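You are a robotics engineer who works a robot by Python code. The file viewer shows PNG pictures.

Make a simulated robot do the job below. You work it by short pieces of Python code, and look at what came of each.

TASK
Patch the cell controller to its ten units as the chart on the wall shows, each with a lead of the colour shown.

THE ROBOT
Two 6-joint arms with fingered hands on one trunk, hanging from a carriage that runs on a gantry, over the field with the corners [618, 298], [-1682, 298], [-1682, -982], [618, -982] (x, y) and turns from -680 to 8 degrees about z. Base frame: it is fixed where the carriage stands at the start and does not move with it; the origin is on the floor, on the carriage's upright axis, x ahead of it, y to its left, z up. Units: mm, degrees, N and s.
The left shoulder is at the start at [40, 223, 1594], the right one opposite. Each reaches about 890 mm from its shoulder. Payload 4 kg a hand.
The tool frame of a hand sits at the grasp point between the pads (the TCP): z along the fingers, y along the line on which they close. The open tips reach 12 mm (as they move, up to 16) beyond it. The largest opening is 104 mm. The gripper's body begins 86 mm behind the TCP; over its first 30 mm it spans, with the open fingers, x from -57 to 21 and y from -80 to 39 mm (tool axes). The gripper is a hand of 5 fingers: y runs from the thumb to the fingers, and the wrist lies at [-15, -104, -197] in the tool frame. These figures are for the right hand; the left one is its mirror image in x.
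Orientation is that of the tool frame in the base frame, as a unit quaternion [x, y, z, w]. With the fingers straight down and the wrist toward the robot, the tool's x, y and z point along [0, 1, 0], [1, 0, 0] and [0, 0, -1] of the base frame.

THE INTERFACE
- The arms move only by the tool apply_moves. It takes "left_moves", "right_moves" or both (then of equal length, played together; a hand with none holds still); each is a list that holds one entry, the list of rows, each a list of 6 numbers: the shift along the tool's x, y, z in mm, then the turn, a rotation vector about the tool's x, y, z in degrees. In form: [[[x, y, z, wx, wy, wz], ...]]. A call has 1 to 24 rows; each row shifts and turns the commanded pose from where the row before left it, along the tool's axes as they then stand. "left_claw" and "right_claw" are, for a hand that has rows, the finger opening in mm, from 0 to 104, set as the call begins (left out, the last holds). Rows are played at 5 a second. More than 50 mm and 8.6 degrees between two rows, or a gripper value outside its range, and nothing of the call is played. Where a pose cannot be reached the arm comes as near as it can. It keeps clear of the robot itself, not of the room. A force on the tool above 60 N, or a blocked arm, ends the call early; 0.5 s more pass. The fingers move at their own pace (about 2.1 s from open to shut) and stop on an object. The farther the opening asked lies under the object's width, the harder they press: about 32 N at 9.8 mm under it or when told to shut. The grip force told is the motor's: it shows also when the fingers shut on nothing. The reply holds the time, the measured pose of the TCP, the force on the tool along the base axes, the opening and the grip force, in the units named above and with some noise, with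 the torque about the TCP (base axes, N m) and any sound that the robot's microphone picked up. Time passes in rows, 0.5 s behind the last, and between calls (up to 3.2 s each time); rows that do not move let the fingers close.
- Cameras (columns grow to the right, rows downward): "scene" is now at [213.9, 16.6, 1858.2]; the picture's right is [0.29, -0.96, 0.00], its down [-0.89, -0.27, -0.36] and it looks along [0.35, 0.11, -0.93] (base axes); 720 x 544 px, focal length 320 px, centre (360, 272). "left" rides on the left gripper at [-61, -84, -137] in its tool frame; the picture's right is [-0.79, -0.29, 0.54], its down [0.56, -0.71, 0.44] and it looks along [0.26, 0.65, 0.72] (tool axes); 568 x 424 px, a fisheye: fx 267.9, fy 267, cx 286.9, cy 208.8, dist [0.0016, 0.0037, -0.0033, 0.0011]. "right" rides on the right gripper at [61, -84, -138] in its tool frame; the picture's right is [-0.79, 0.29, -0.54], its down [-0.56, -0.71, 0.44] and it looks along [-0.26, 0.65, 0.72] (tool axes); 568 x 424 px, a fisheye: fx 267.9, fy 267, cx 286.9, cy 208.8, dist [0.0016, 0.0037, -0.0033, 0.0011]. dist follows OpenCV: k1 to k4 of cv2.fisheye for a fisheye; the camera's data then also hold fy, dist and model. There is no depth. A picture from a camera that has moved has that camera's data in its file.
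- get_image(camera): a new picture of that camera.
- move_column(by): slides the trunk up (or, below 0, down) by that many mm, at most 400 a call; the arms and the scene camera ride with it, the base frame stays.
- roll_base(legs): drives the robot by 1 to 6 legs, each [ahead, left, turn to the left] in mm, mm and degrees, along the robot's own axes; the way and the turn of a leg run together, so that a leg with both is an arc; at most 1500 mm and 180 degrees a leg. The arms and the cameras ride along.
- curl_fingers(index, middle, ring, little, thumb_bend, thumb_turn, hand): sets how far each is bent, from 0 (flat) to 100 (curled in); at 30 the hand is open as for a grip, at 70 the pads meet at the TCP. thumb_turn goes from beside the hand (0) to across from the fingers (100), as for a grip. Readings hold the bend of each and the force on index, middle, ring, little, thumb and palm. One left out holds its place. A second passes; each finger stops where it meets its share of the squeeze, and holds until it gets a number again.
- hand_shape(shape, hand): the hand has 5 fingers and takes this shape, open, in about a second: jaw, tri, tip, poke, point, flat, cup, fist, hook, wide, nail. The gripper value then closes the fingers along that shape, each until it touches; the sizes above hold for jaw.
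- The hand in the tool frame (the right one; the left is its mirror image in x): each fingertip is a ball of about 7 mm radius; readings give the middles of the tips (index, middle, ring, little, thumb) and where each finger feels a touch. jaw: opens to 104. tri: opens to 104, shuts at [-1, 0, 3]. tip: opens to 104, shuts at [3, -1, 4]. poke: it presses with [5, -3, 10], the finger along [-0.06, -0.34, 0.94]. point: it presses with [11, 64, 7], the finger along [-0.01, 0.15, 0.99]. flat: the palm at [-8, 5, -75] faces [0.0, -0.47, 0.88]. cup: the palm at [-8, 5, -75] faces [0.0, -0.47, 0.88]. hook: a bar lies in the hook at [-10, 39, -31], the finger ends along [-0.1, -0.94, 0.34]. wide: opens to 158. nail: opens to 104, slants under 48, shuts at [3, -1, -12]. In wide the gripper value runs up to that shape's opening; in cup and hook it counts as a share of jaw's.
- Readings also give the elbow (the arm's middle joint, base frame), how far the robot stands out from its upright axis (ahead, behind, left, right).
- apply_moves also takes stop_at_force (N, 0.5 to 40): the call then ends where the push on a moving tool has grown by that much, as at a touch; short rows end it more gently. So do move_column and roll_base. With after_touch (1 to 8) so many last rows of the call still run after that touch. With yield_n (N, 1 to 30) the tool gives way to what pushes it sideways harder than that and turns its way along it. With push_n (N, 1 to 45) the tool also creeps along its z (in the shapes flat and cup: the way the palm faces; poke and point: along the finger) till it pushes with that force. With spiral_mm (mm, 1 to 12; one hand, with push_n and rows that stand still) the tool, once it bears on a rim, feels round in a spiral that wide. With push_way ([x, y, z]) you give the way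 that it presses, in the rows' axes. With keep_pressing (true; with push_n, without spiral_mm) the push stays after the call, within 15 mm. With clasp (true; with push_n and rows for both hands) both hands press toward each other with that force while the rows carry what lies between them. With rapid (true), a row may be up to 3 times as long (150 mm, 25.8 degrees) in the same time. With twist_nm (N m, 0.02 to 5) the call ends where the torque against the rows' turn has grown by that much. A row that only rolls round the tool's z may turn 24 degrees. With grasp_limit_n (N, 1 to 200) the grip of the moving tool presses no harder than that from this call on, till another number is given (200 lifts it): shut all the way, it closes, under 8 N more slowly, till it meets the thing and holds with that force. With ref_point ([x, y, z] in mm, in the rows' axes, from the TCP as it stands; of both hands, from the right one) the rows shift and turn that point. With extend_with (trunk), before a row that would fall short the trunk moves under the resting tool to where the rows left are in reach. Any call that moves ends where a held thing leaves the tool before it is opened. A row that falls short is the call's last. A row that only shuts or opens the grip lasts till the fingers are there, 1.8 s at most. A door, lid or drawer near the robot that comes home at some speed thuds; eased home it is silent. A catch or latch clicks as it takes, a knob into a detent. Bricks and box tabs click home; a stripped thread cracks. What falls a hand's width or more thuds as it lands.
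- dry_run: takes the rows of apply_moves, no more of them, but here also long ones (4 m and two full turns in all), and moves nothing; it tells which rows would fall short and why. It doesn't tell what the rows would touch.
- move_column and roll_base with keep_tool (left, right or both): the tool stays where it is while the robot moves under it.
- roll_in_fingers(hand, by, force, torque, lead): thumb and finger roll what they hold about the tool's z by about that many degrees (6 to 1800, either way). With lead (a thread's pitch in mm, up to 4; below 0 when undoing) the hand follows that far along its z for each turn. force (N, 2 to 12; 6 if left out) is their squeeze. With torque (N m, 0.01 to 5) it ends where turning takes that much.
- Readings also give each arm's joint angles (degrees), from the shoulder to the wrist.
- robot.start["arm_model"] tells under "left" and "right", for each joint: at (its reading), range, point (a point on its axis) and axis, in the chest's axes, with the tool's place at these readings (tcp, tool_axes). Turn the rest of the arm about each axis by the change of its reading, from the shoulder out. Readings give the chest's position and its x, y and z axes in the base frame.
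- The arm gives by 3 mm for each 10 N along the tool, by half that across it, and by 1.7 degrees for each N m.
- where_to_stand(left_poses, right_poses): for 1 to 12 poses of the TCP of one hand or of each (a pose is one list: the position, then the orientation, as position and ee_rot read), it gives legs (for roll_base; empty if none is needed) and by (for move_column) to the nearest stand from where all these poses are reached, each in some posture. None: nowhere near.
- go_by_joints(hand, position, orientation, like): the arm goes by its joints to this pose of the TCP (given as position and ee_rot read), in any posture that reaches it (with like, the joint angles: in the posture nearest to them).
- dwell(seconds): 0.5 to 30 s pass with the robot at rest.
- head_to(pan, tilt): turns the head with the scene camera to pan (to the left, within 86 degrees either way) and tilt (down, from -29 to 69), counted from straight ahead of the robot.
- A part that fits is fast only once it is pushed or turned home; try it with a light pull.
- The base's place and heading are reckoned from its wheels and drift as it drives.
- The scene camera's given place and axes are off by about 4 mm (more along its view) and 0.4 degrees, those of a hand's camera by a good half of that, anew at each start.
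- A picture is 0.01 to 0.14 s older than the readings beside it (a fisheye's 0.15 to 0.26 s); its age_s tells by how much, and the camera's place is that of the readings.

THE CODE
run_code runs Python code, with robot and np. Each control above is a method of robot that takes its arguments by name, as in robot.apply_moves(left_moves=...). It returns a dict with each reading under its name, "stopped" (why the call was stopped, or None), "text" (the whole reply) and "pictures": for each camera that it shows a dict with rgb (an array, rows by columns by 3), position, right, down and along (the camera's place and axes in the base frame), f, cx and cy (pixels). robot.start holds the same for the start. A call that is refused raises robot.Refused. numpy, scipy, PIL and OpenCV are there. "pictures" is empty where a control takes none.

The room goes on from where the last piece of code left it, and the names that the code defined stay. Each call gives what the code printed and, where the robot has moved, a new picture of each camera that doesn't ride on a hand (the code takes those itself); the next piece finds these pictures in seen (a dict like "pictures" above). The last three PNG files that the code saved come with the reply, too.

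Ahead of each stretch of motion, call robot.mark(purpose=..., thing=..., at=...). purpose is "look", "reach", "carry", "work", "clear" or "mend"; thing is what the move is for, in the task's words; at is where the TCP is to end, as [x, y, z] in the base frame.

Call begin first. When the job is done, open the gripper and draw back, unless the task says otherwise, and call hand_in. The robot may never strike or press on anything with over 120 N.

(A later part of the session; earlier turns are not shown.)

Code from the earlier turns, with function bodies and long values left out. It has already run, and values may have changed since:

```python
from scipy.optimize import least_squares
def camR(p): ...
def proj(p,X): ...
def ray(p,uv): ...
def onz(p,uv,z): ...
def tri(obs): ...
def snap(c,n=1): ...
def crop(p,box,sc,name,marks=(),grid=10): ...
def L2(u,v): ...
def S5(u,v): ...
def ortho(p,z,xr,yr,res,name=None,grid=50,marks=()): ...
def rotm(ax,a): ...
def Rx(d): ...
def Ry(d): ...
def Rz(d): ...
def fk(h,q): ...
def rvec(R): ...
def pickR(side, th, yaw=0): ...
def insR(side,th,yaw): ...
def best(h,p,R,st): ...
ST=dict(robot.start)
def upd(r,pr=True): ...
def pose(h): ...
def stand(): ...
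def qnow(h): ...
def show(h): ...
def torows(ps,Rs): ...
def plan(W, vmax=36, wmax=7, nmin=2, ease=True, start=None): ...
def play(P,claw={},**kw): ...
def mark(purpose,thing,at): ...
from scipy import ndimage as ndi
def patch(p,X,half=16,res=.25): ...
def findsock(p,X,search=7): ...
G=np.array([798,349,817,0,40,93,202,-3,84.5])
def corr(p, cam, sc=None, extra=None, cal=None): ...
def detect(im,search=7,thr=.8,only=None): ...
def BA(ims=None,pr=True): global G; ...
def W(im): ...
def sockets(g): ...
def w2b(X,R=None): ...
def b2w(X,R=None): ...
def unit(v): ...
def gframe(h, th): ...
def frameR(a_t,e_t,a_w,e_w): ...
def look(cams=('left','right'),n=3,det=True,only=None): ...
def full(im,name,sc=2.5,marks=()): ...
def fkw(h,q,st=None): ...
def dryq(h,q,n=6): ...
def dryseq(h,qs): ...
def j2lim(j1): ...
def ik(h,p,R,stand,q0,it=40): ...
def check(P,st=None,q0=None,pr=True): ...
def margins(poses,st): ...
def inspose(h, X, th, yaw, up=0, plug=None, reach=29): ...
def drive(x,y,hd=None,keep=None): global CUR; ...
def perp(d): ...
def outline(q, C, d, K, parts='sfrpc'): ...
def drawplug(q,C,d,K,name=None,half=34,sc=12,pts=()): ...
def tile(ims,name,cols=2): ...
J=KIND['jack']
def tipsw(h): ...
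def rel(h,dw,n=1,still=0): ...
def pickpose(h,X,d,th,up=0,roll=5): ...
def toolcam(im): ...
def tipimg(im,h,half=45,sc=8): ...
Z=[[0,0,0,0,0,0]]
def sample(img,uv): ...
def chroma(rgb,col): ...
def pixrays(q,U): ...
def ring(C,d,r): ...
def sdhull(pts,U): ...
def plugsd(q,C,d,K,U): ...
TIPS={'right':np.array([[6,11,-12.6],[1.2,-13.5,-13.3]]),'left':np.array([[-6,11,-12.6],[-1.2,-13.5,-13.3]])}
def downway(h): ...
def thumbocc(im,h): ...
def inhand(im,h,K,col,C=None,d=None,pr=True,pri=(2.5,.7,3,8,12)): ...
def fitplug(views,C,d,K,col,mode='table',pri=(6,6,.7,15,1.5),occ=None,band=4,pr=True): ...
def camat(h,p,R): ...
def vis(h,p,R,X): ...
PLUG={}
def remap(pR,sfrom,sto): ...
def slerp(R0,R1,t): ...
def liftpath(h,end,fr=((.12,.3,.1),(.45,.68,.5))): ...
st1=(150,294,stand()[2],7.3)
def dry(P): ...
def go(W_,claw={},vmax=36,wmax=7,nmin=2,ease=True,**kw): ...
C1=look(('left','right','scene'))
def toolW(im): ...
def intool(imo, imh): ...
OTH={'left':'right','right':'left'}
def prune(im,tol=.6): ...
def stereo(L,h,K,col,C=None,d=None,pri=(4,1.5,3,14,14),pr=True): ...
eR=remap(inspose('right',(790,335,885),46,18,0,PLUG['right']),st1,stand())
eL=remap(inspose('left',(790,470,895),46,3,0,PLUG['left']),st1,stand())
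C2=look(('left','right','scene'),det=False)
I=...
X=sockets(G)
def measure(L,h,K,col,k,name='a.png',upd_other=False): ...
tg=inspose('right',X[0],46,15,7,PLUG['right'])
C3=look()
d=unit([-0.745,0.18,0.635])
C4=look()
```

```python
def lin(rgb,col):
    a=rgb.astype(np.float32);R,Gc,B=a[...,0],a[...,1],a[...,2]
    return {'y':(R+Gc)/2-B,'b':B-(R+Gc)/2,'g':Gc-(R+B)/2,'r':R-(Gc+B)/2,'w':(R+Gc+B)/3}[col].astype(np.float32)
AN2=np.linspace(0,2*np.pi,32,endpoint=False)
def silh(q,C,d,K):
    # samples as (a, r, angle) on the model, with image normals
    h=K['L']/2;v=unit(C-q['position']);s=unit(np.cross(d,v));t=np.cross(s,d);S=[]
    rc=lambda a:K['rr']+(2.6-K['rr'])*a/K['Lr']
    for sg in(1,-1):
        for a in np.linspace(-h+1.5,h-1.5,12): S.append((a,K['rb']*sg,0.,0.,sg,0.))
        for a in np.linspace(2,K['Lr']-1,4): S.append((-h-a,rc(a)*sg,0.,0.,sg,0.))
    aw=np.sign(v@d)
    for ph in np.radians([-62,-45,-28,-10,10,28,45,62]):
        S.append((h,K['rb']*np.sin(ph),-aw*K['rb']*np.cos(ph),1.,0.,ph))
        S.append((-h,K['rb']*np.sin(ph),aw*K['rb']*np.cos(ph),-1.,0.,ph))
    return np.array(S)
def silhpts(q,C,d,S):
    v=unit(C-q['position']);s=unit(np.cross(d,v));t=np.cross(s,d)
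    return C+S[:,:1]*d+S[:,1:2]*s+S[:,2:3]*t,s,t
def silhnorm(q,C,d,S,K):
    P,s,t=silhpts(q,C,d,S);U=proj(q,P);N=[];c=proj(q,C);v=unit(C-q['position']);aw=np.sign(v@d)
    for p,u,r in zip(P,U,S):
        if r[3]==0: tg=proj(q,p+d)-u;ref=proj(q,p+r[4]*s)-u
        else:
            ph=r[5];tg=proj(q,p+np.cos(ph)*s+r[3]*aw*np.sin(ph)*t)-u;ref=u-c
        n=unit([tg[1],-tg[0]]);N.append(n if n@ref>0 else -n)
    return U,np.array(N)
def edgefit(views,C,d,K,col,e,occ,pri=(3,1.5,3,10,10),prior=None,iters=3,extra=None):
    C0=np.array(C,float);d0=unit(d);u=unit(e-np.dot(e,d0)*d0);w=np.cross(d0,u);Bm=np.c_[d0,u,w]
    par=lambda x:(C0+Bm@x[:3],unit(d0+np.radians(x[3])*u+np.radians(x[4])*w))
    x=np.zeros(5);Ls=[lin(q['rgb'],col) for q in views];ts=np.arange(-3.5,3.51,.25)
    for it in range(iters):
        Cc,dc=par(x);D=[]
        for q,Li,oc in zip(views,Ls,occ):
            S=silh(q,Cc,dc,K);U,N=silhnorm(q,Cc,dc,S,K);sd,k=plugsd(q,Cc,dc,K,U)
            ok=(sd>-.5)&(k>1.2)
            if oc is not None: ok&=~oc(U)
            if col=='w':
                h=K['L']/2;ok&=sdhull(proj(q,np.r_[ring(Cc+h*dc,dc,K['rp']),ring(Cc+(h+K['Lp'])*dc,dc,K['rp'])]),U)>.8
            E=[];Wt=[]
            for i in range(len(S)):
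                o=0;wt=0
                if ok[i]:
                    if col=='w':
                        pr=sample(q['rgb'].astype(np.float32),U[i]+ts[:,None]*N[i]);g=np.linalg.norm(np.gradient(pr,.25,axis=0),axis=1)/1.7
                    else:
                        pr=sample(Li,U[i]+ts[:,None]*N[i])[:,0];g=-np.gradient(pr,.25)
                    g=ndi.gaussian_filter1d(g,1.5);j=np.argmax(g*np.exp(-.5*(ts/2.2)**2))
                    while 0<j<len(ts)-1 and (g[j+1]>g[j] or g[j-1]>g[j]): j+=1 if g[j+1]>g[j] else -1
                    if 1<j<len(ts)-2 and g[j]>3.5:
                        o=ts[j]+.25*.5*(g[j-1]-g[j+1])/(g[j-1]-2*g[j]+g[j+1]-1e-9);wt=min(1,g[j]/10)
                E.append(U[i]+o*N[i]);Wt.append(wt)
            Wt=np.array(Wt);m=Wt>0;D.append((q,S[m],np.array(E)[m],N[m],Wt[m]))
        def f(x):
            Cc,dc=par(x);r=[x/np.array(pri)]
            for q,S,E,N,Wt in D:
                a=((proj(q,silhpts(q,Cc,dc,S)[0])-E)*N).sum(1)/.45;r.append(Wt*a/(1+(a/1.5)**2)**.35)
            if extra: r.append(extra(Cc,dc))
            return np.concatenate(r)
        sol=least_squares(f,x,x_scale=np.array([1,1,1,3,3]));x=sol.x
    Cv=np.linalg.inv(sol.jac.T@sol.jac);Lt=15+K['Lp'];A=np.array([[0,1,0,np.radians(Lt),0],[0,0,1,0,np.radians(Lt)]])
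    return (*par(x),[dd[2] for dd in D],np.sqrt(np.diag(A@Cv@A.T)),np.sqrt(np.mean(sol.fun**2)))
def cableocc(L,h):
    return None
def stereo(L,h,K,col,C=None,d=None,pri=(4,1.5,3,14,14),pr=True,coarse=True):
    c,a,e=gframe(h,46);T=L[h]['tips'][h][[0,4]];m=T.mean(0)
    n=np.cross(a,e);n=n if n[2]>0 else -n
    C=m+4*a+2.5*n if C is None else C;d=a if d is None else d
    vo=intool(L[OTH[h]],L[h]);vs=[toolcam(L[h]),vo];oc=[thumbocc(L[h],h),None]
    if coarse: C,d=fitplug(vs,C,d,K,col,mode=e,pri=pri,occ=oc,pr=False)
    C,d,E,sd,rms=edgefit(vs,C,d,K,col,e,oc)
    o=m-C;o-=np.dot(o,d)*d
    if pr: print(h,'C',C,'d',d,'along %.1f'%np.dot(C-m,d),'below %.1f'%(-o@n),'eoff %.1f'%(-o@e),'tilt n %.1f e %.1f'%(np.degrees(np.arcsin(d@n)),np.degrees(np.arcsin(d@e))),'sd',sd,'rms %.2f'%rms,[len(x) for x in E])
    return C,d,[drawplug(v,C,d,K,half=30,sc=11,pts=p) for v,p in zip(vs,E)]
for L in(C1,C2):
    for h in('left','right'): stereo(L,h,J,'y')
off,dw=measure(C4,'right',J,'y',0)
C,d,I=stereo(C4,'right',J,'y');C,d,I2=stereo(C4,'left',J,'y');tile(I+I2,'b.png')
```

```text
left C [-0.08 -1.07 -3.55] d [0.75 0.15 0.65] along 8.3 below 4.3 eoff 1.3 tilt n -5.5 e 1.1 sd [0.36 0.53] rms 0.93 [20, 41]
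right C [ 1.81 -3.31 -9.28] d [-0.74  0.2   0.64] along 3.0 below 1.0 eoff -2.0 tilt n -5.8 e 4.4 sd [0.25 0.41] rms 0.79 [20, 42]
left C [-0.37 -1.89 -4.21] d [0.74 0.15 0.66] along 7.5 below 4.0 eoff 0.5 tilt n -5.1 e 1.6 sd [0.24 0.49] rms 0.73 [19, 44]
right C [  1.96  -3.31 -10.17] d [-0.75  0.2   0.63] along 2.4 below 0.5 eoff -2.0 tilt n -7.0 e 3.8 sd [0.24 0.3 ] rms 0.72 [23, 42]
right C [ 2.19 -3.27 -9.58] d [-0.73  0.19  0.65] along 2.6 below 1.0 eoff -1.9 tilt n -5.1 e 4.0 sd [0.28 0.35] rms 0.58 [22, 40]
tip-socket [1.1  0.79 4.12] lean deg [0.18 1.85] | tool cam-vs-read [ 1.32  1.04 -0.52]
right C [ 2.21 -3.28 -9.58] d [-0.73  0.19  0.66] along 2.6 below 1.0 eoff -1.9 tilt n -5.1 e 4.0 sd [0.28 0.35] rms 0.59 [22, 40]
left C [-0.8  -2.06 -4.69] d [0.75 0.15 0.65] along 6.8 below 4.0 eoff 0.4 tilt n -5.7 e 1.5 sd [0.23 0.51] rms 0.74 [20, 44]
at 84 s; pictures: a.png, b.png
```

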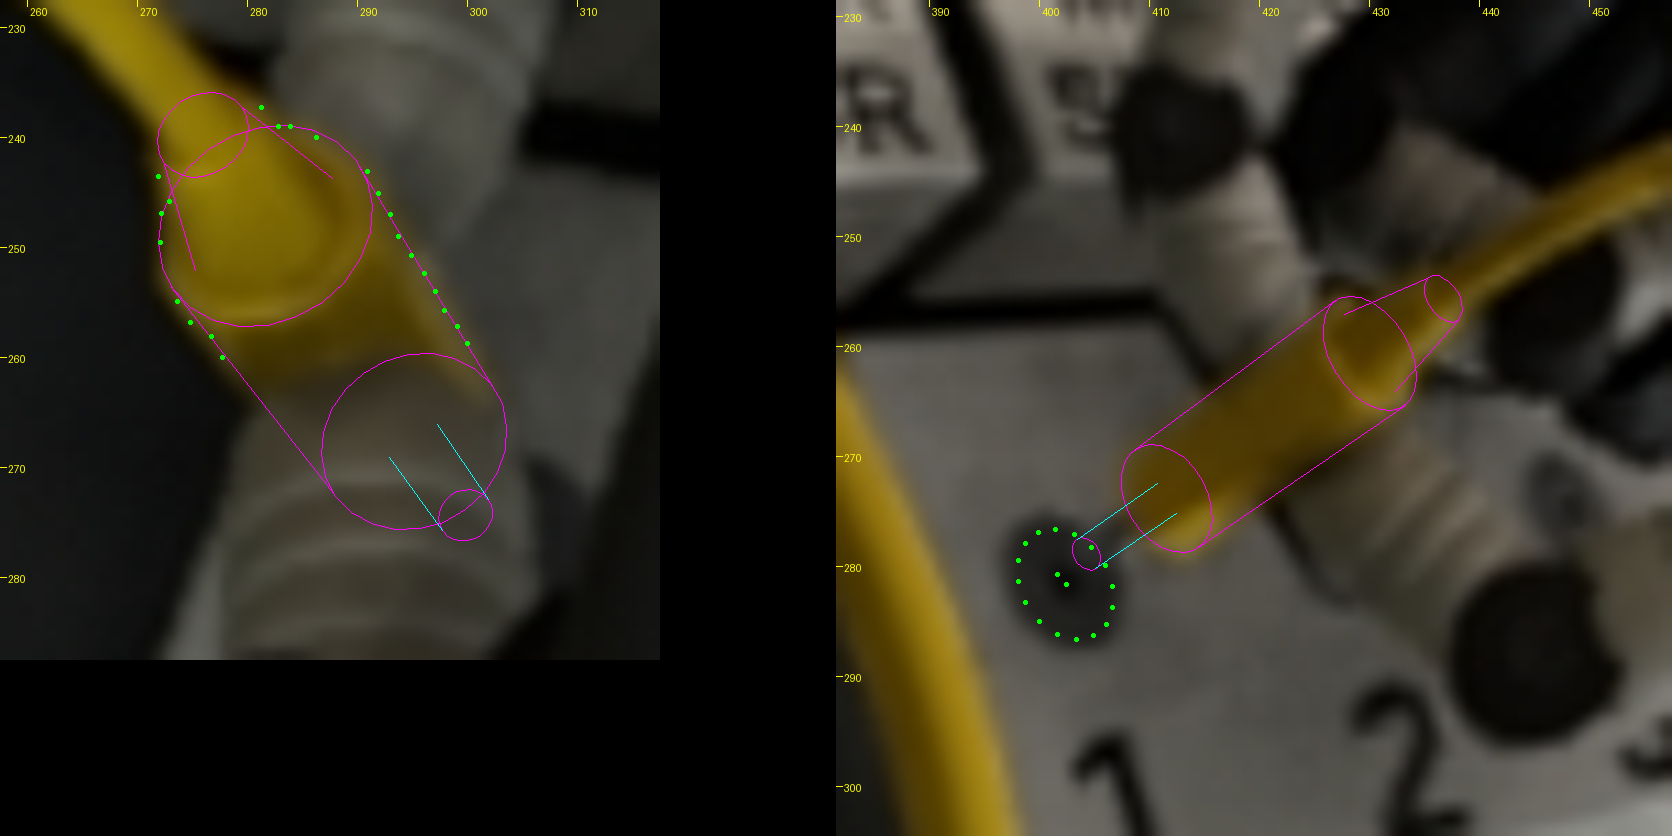

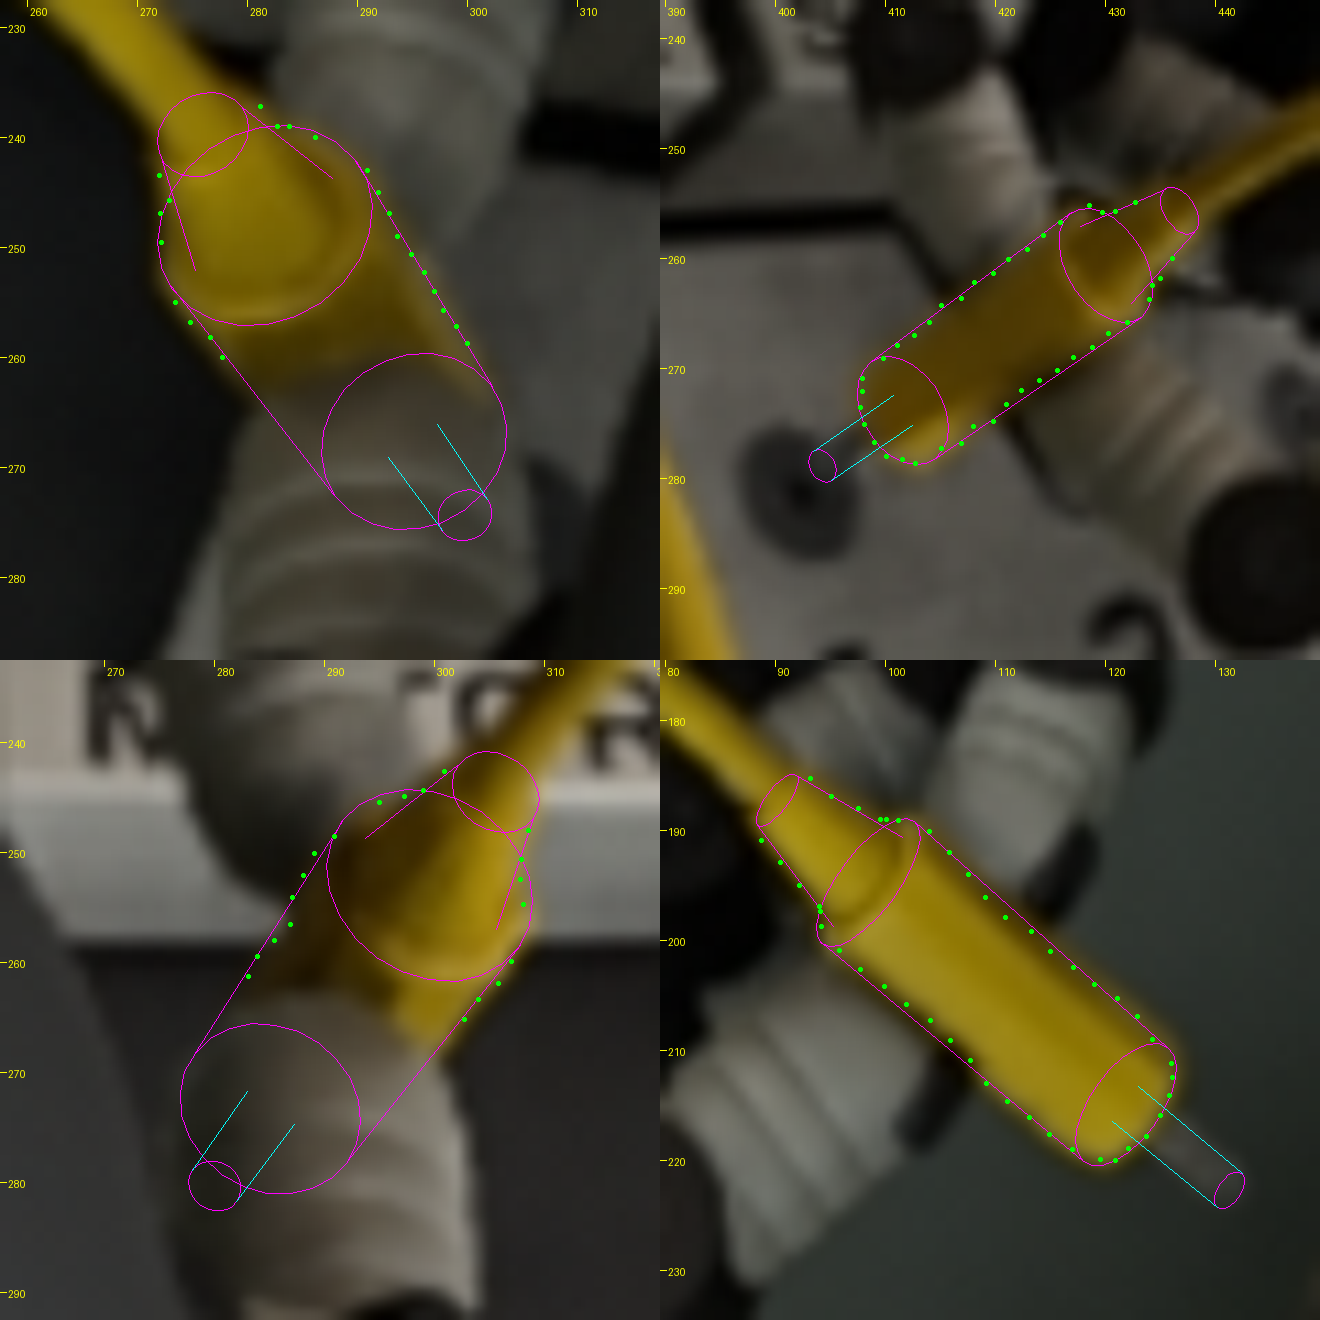

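```python
mark('work','port 1',pose('right')[0]+[0,0,-18])
rows=rel('right',(-.9,-.7,-1),2)+rel('right',(0,0,-12),12)
r=upd(robot.apply_moves(right_moves=[rows],stop_at_force=3))
show('right');print(ST['right_ft_torque'])
C5=look()
for im in C5.values(): prune(im)
off,dw=measure(C5,'right',J,'y',0)
```

```text
t 87.0 stopped stopped in row 13 (right hand): the force on the tool changed by as much as was asked; the commanded pose now lies on the row's line, as far along as the tool got right joints allow a turn about the tool's z of: [50.0, -10.0] | stopped in row 13 (right hand): the force on the tool changed by as much as was asked; the commanded pose now lies on the row's line, as far along as the tool got
right p [794.5, 346.8, 836.3] F [-0.1, -0.8, 0.9] w 6.5 gf 8.2 ff [6.2, 0.1, 0.0, 0.1, 7.3, 0.0] q [ 36.7  -7.8  42.9  40.9 -48.7   6. ]
[-0.02, 0.03, 0.01]
right C [ 1.97 -1.83 -8.16] d [-0.75  0.19  0.63] along 3.9 below 1.8 eoff -0.5 tilt n -6.8 e 3.2 sd [0.3  0.34] rms 0.78 [23, 40]
tip-socket [ 0.09 -0.29 -5.2 ] lean deg [-0.07  0.01] | tool cam-vs-read [-0.45  0.81  0.51]
at 87 s; pictures: scene, a.png
```

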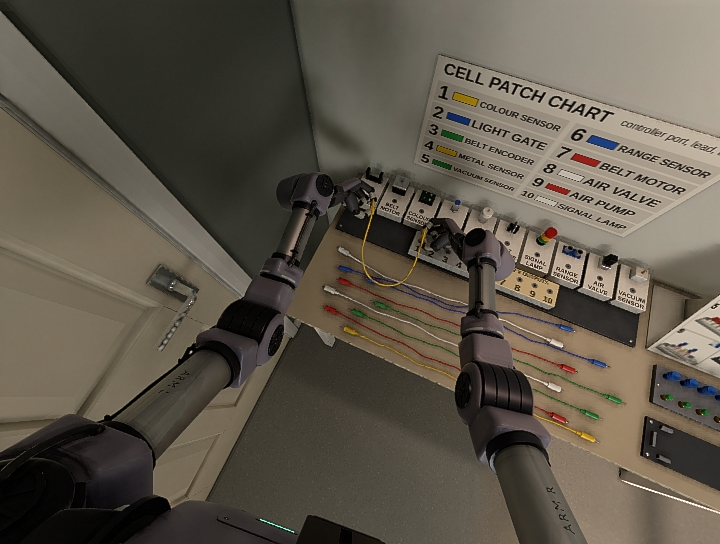

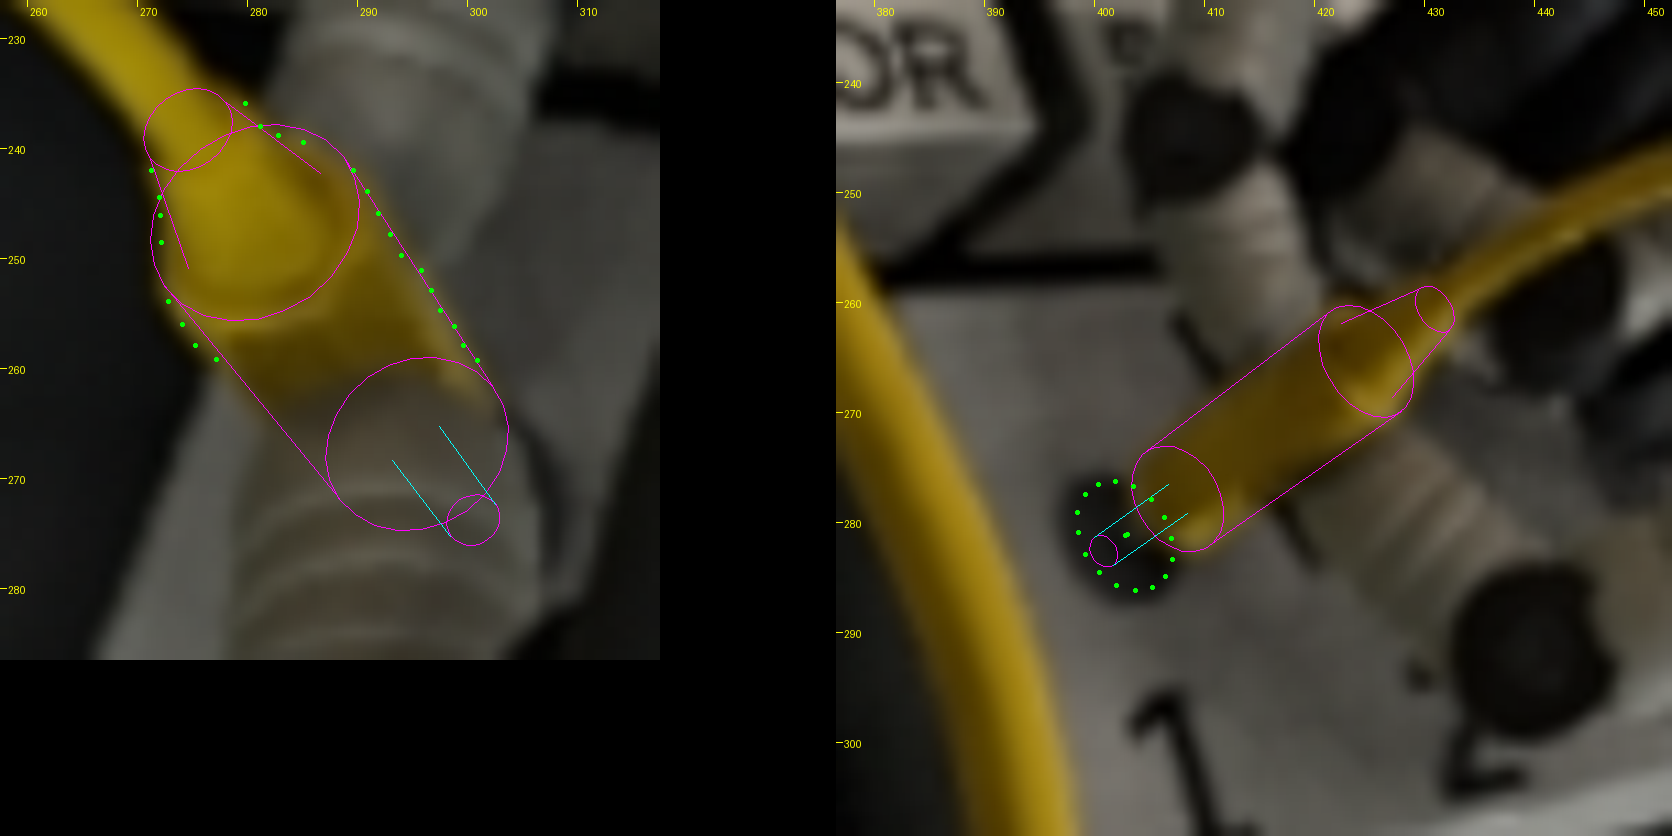

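```python
rows=rel('right',(0,0,-14),10)
r=upd(robot.apply_moves(right_moves=[rows],stop_at_force=13))
show('right');print(ST['right_ft_torque'],ST['right_fingertips']);print([k for k in r if not k.startswith(('left_','right_'))])
C6=look()
for im in C6.values(): prune(im)
off,dw=measure(C6,'right',J,'y',0)
```

```text
t 89.0 stopped stopped in row 7 (right hand): the force on the tool changed by as much as was asked; the commanded pose now lies on the row's line, as far along as the tool got right joints allow a turn about the tool's z of: [50.0, -10.0] | stopped in row 7 (right hand): the force on the tool changed by as much as was asked; the commanded pose now lies on the row's line, as far along as the tool got
right p [795.5, 347.1, 833.1] F [-2.2, -0.7, 3.7] w 5.6 gf 12.4 ff [8.9, 0.0, 0.0, 4.1, 10.8, 0.0] q [ 37.5  -7.8  40.9  40.8 -47.4   5.4]
[-0.26, -0.01, -0.03] [[6.5, 6.8, -11.7], [-10.4, -2.7, -59.3], [-27.1, -5.0, -64.8], [-42.7, -8.0, -71.4], [0.4, -12.9, -13.1]]
['stopped', 'text', 'time_s', "right joints allow a turn about the tool's z of", 'trunk travel left (down, up)', 'robot x, y, heading', 'stands out', 'chest position', 'chest axes', 'head pan, tilt', 'stopped in row 7 (right hand)', 'pictures']
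right C [ 3.57 -3.27 -8.88] d [-0.73  0.13  0.67] along 2.2 below 2.7 eoff -0.1 tilt n -4.3 e 0.4 sd [0.28 0.38] rms 0.81 [21, 40]
tip-socket [-0.43  0.43 -7.8 ] lean deg [-3.22  1.23] | tool cam-vs-read [ 0.81  0.18 -0.91]
at 89 s; pictures: scene, a.png
```

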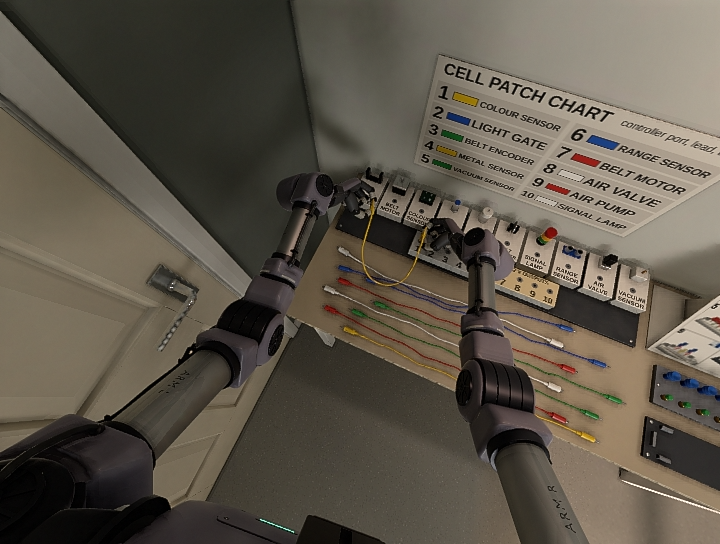

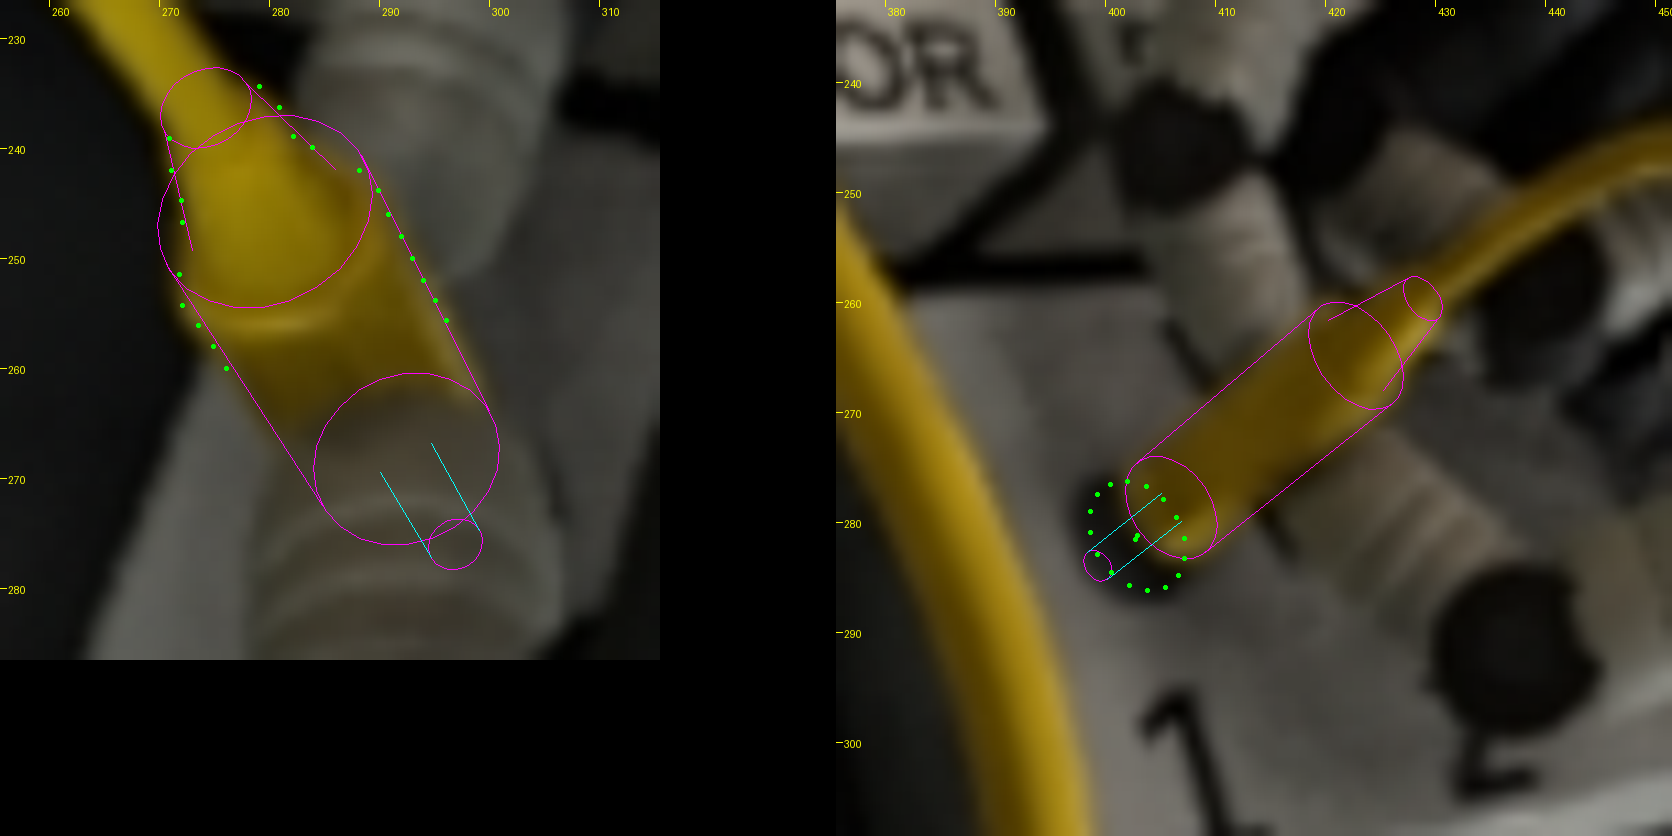

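```python
def steeper(h,deg,dw=(0,0,0),base=None):
    p,R=base or pose(h);T=np.array(ST[h+'_fingertips'])[[0,4]];c=p+R@T.mean(0)
    e=R@gframe(h,46)[2];e[2]=0;e=unit(e)
    M=rotm(e,np.radians(deg))
    if (M@R)[2,2]>R[2,2] and deg>0: M=M.T
    return c+M@(p-c)+np.array(dw,float),M@R
go({'right':[steeper('right',13,(-.8,0,-.5))]},wmax=4,ease=False)
show('right');print(ST['right_ft_torque'])
r=upd(robot.apply_moves(right_moves=[rel('right',(0,0,-12),10)],stop_at_force=14))
show('right');print(ST['right_ft_torque'],ST['right_fingertips'])
C6=look()
for im in C6.values(): prune(im)
p,R=toolW(C6['right']);d=R.T@np.array([0,0,-1.]);PLUG['right']=(R.T@(X[0]+[0,0,-13]-p),d)
off,dw=measure(C6,'right',J,'y',0)
```

```text
chk right rows 4 err 0.0 margin 3.9 dq 6 minq6 48 [ 34.36 -12.52  47.62  19.11 -47.77  13.26]
t 90.2 stopped None right joints allow a turn about the tool's z of: [50.0, -30.0]
right p [796.2, 345.7, 832.1] F [0.7, 1.4, 1.9] w 6.0 gf 12.3 ff [10.2, 0.1, 0.1, 0.0, 9.5, 0.1] q [ 34.2 -12.3  47.9  20.2 -47.9  13.1]
[0.03, -0.01, -0.01]
t 92.7 stopped None right joints allow a turn about the tool's z of: [50.0, -20.0]
right p [797.3, 343.6, 820.7] F [0.4, -0.6, 5.7] w 6.8 gf 12.2 ff [10.5, 0.1, 0.1, 0.1, 11.3, 0.0] q [ 35.3 -11.8  44.3  21.5 -45.6  11.6]
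[-0.01, 0.0, 0.04] [[6.7, 6.6, -13.8], [-10.4, -2.7, -59.3], [-27.1, -5.0, -64.8], [-42.7, -8.0, -71.4], [0.4, -12.9, -13.1]]
right C [  9.46  -4.33 -12.99] d [-0.61  0.16  0.77] along -3.5 below 4.9 eoff 0.2 tilt n 4.7 e 3.6 sd [0.3  0.27] rms 0.74 [28, 40]
tip-socket [  0.92  -0.85 -12.09] lean deg [ 0.72 -1.22] | tool cam-vs-read [-0.93 -0.51 -0.34]
at 93 s; pictures: scene, a.png
```

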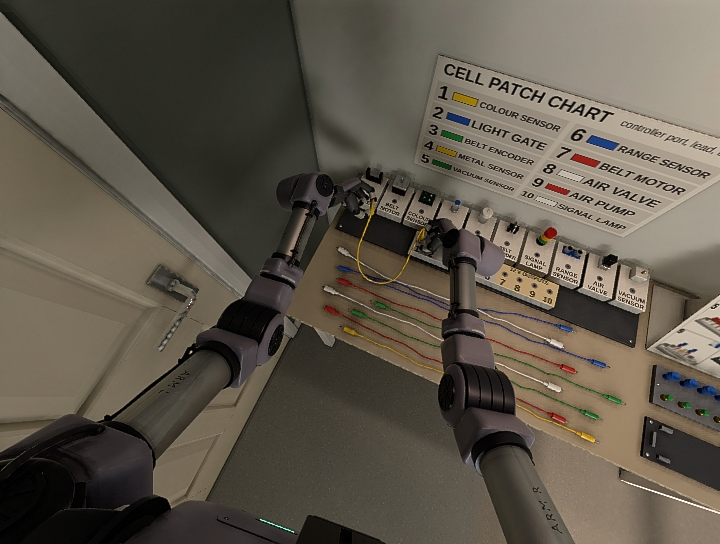

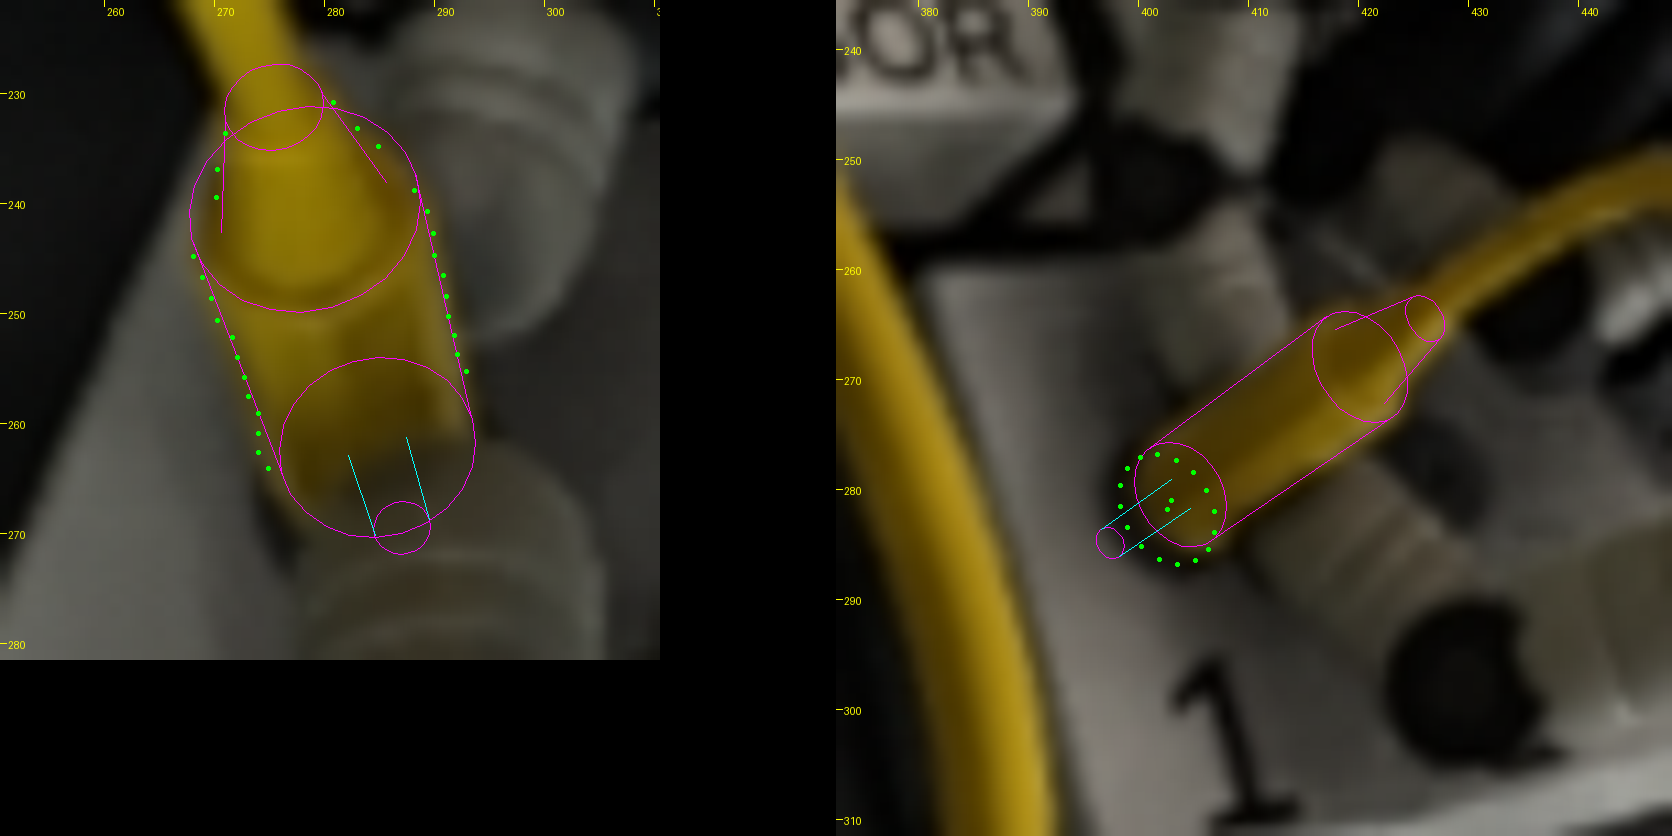

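```python
print(r['text'])
def pinchto(h,Xw,R=None):
    # pose that brings the middle between the closed tips to the world point Xw; uses the camera-based tool pose
    R=pose(h)[1] if R is None else R;c=TIPS[h].mean(0)
    return w2b(Xw)-R@c,R
p,R=steeper('right',3)
mark('work','port 1',pinchto('right',X[0]+[0,0,22],R)[0])
upd(robot.apply_moves(right_moves=[Z*2],right_claw=17))
go({'right':[pinchto('right',X[0]+[.5,1.5,23],R)]},vmax=6)
show('right')
C7=look();I=[tipimg(C7['right'],'right',45,7)]
upd(robot.apply_moves(right_moves=[Z*5],right_claw=0,grasp_limit_n=30))
show('right');print(ST['right_fingertips'])
C7=look();I.append(tipimg(C7['right'],'right',45,7))
for im in C7.values(): prune(im)
p,R=toolW(C7['right']);d=R.T@np.array([0,0,-1.]);PLUG['right']=(R.T@(X[0]+[0,0,-12]-p),d)
off,dw=measure(C7,'right',J,'y',0);tile(I,'b.png')
```

```text
time_s: 92.7
left_position: [788.2, 488.8, 890.0]
left_ee_rot: [0.576, 0.713, -0.309, 0.254]
left_force: [-0.1, 0.1, 0.2]
left_ft_torque: [0.0, 0.02, -0.02]
left_gripper_width: 4.5
left_grip_force: 5.5
left_shape: nail
left_bend: [75.0, 100.0, 100.0, 100.0, 50.0, 100.0]
left_finger forces: [5.2, 0.1, 0.0, 0.0, 4.9, 0.0]
left_fingertips: [[-6.8, 6.7, -12.0], [10.6, -3.1, -57.9], [26.4, -4.2, -64.7], [43.2, -6.5, -69.9], [0.3, -12.5, -12.4]]
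left_touch: [[-4.3, 2.1, -8.5], -, -, -, [-2.5, -7.4, -8.5]]
left_joint angles: [33.1, -0.5, 0.0, 59.9, 40.3, -60.3, 10.8]
left_elbow: [376.2, 543.8, 1082.5]
right_position: [797.3, 343.6, 820.7]
right_ee_rot: [0.661, 0.676, 0.165, -0.28]
right_force: [0.4, -0.6, 5.7]
right_ft_torque: [-0.01, 0.0, 0.04]
right_gripper_width: 6.8
right_grip_force: 12.2
right_shape: nail
right_bend: [75.0, 100.0, 100.0, 100.0, 50.0, 100.0]
right_finger forces: [10.5, 0.1, 0.1, 0.1, 11.3, 0.0]
right_fingertips: [[6.7, 6.6, -13.8], [-10.4, -2.7, -59.3], [-27.1, -5.0, -64.8], [-42.7, -8.0, -71.4], [0.4, -12.9, -13.1]]
right_touch: [[3.9, 2.6, -7.8], -, -, -, [1.8, -8.6, -7.0]]
right_joint angles: [35.3, -11.8, 0.0, 44.3, 21.5, -45.6, 11.6]
right_elbow: [431.5, 174.7, 1095.9]
right joints allow a turn about the tool's z of: [50.0, -20.0]
trunk travel left (down, up): [-528.0, 272.0]
robot x, y, heading: [151.6, 295.5, 7.1]
stands out: [709.0, 94.0, 322.0, 289.0]
chest position: [151.9, 291.4, 1354.2]
chest axes: [[0.9921, 0.1253, 0.0003], [-0.1253, 0.9921, -0.0002], [-0.0003, 0.0002, 1.0]]
head pan, tilt: [17.1, 68.8]
t 95.5 stopped None right joints allow a turn about the tool's z of: [50.0, -20.0]
 chk right rows 4 err 0.0 margin 2.4 dq 3 minq6 46 [ 33.82 -13.86  48.11  14.74 -47.28  14.79]
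t 96.7 stopped None right joints allow a turn about the tool's z of: [50.0, -30.0]
right p [790.0, 349.1, 827.7] F [-0.6, 0.5, 0.2] w 17.2 gf 0.0 ff [0.0, 0.0, 0.0, 0.1, 0.0, 0.0] q [ 32.8 -13.8  49.1  15.  -47.   14.3]
t 98.7 stopped None right joints allow a turn about the tool's z of: [50.0, -30.0]
right p [788.6, 349.8, 828.2] F [-1.6, 3.8, 2.8] w 4.9 gf 29.6 ff [23.2, 0.0, 0.0, 0.0, 25.0, 0.1] q [ 32.9 -14.   49.1  14.7 -47.2  14.6]
[[7.4, 7.9, -12.9], [-9.6, -3.6, -57.8], [-27.2, -6.3, -64.9], [-42.4, -8.3, -69.9], [-2.1, -8.8, -15.6]]
right C [ -1.36  -1.26 -16.66] d [-0.51  0.16  0.84] along -0.1 below -4.3 eoff -1.6 tilt n 11.5 e 4.9 sd [0.43 0.58] rms 0.83 [17, 34]
tip-socket [-0.97 -0.46 -9.59] lean deg [1.4 3. ] | tool cam-vs-read [ 2.48  1.57 -1.89]
at 99 s; pictures: scene, a.png, b.png
```

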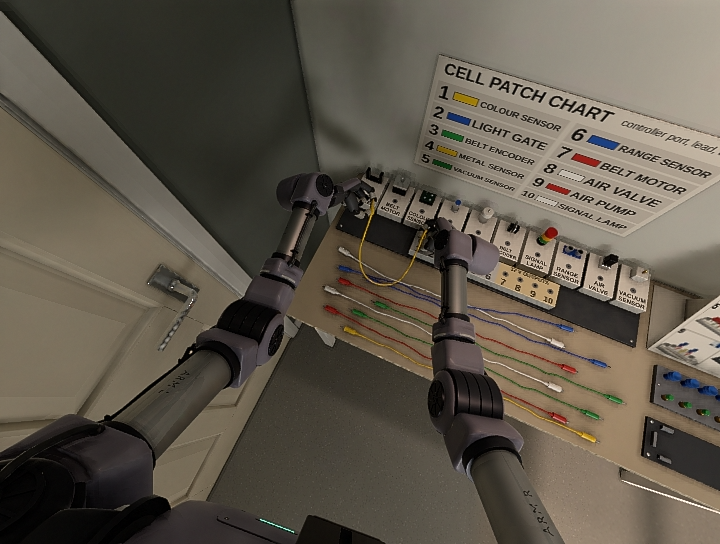

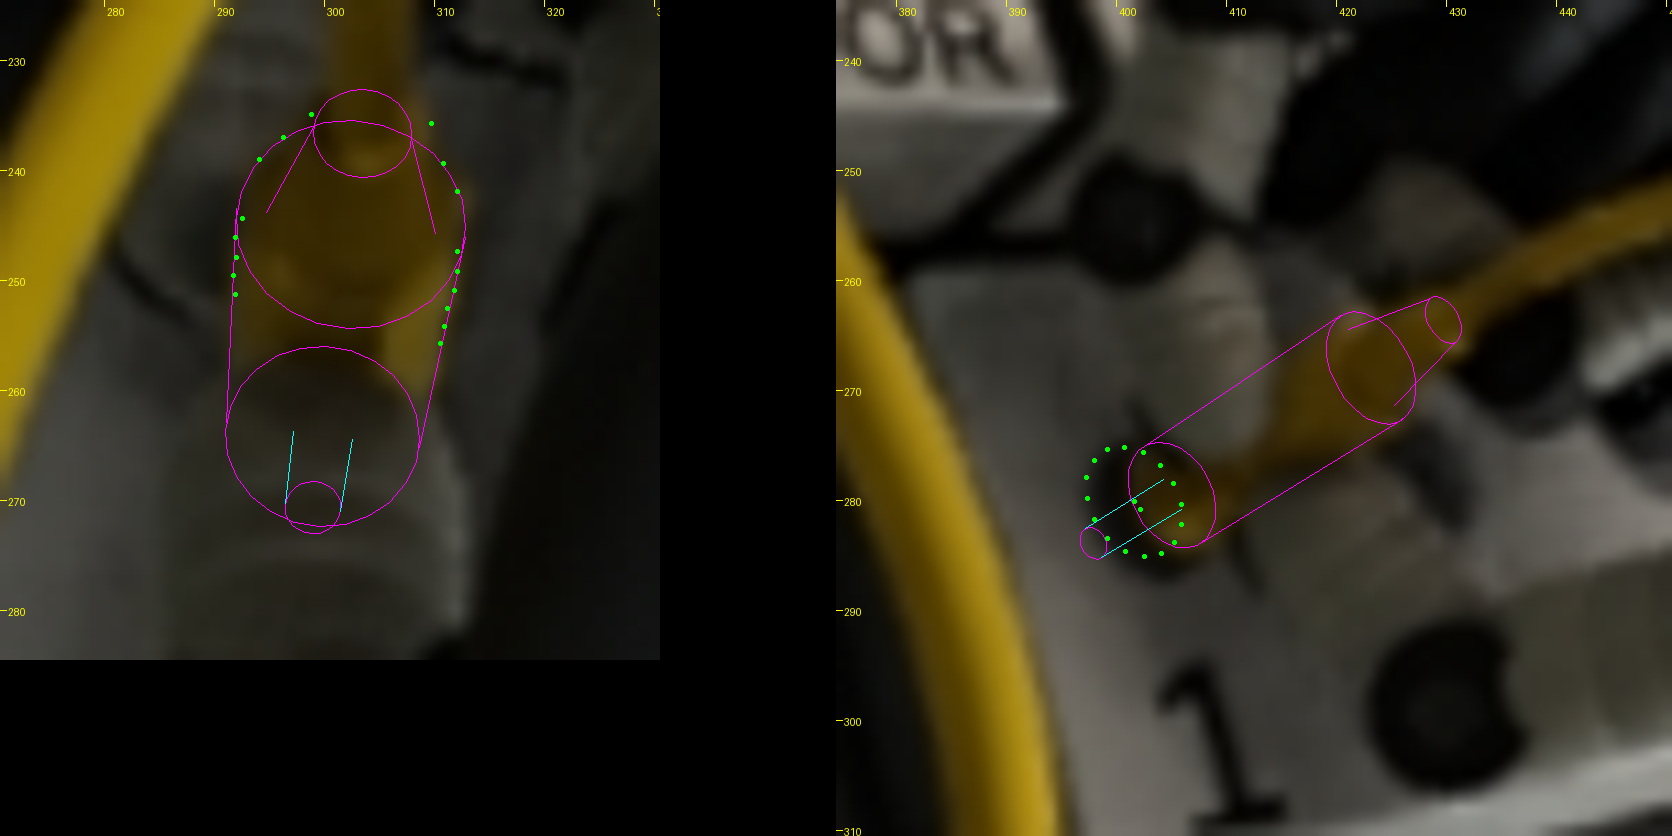

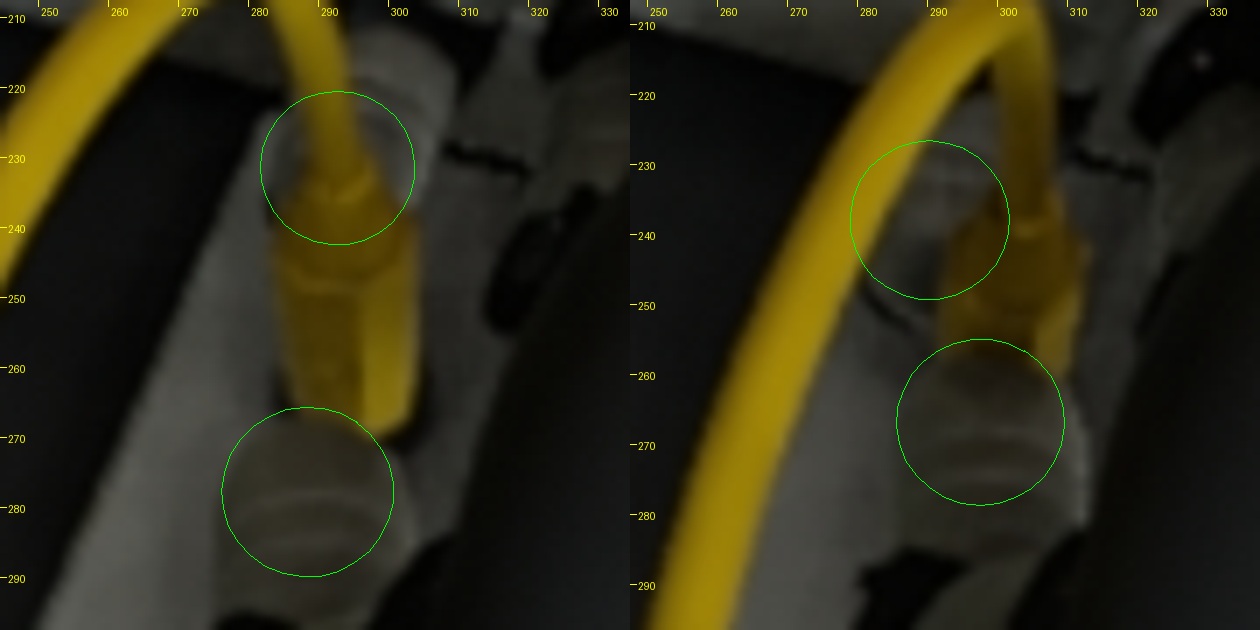

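```python
rows=rel('right',(0,1.8,-1.5),2)+rel('right',(0,0,-12),10)
r=upd(robot.apply_moves(right_moves=[rows],stop_at_force=20))
show('right');print(ST['right_ft_torque'],ST['right_fingertips'],ST.get('right_touch'))
C8=look()
for im in C8.values(): detect(im,5,.75);prune(im)
BA(pr=False);print([(len(im['obs']),im['e']) for im in C8.values()])
p,R=toolW(C8['right']);d=R.T@np.array([0,0,-1.]);PLUG['right']=(R.T@(X[0]+[0,0,-13]-p),d)
off,dw=measure(C8,'right',J,'y',0)
```

```text
t 101.4 stopped None right joints allow a turn about the tool's z of: [50.0, -30.0] | heard: snap
right p [792.5, 353.9, 820.1] F [-9.7, 3.3, 17.5] w 6.6 gf 30.2 ff [24.3, 0.1, 0.0, 0.1, 31.8, 0.1] q [ 34.3 -13.8  45.1  15.6 -44.4  13.7]
[-0.24, 0.06, -0.05] [[6.0, 4.6, -14.8], [-10.2, -3.6, -58.5], [-26.8, -4.2, -65.6], [-42.8, -7.0, -70.8], [-0.5, -11.6, -14.9]] [[4.3, 2.5, -16.2], None, None, None, [-2.4, -6.2, -11.7]]
[(6, array([-0.84, -0.36, -0.14,  0.07, -0.08, -0.02])), (3, array([ 0.35,  0.26, -0.37, -0.04,  0.02, -0.07]))]
right C [ -0.25  -3.   -19.17] d [-0.52  0.16  0.84] along -2.0 below -4.8 eoff -0.0 tilt n 11.2 e 4.8 sd [0.82 0.25] rms 0.77 [26, 31]
tip-socket [  0.87   0.65 -13.86] lean deg [1.64 2.77] | tool cam-vs-read [ 1.09 -0.86 -1.14]
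at 101 s; pictures: scene, a.png
```

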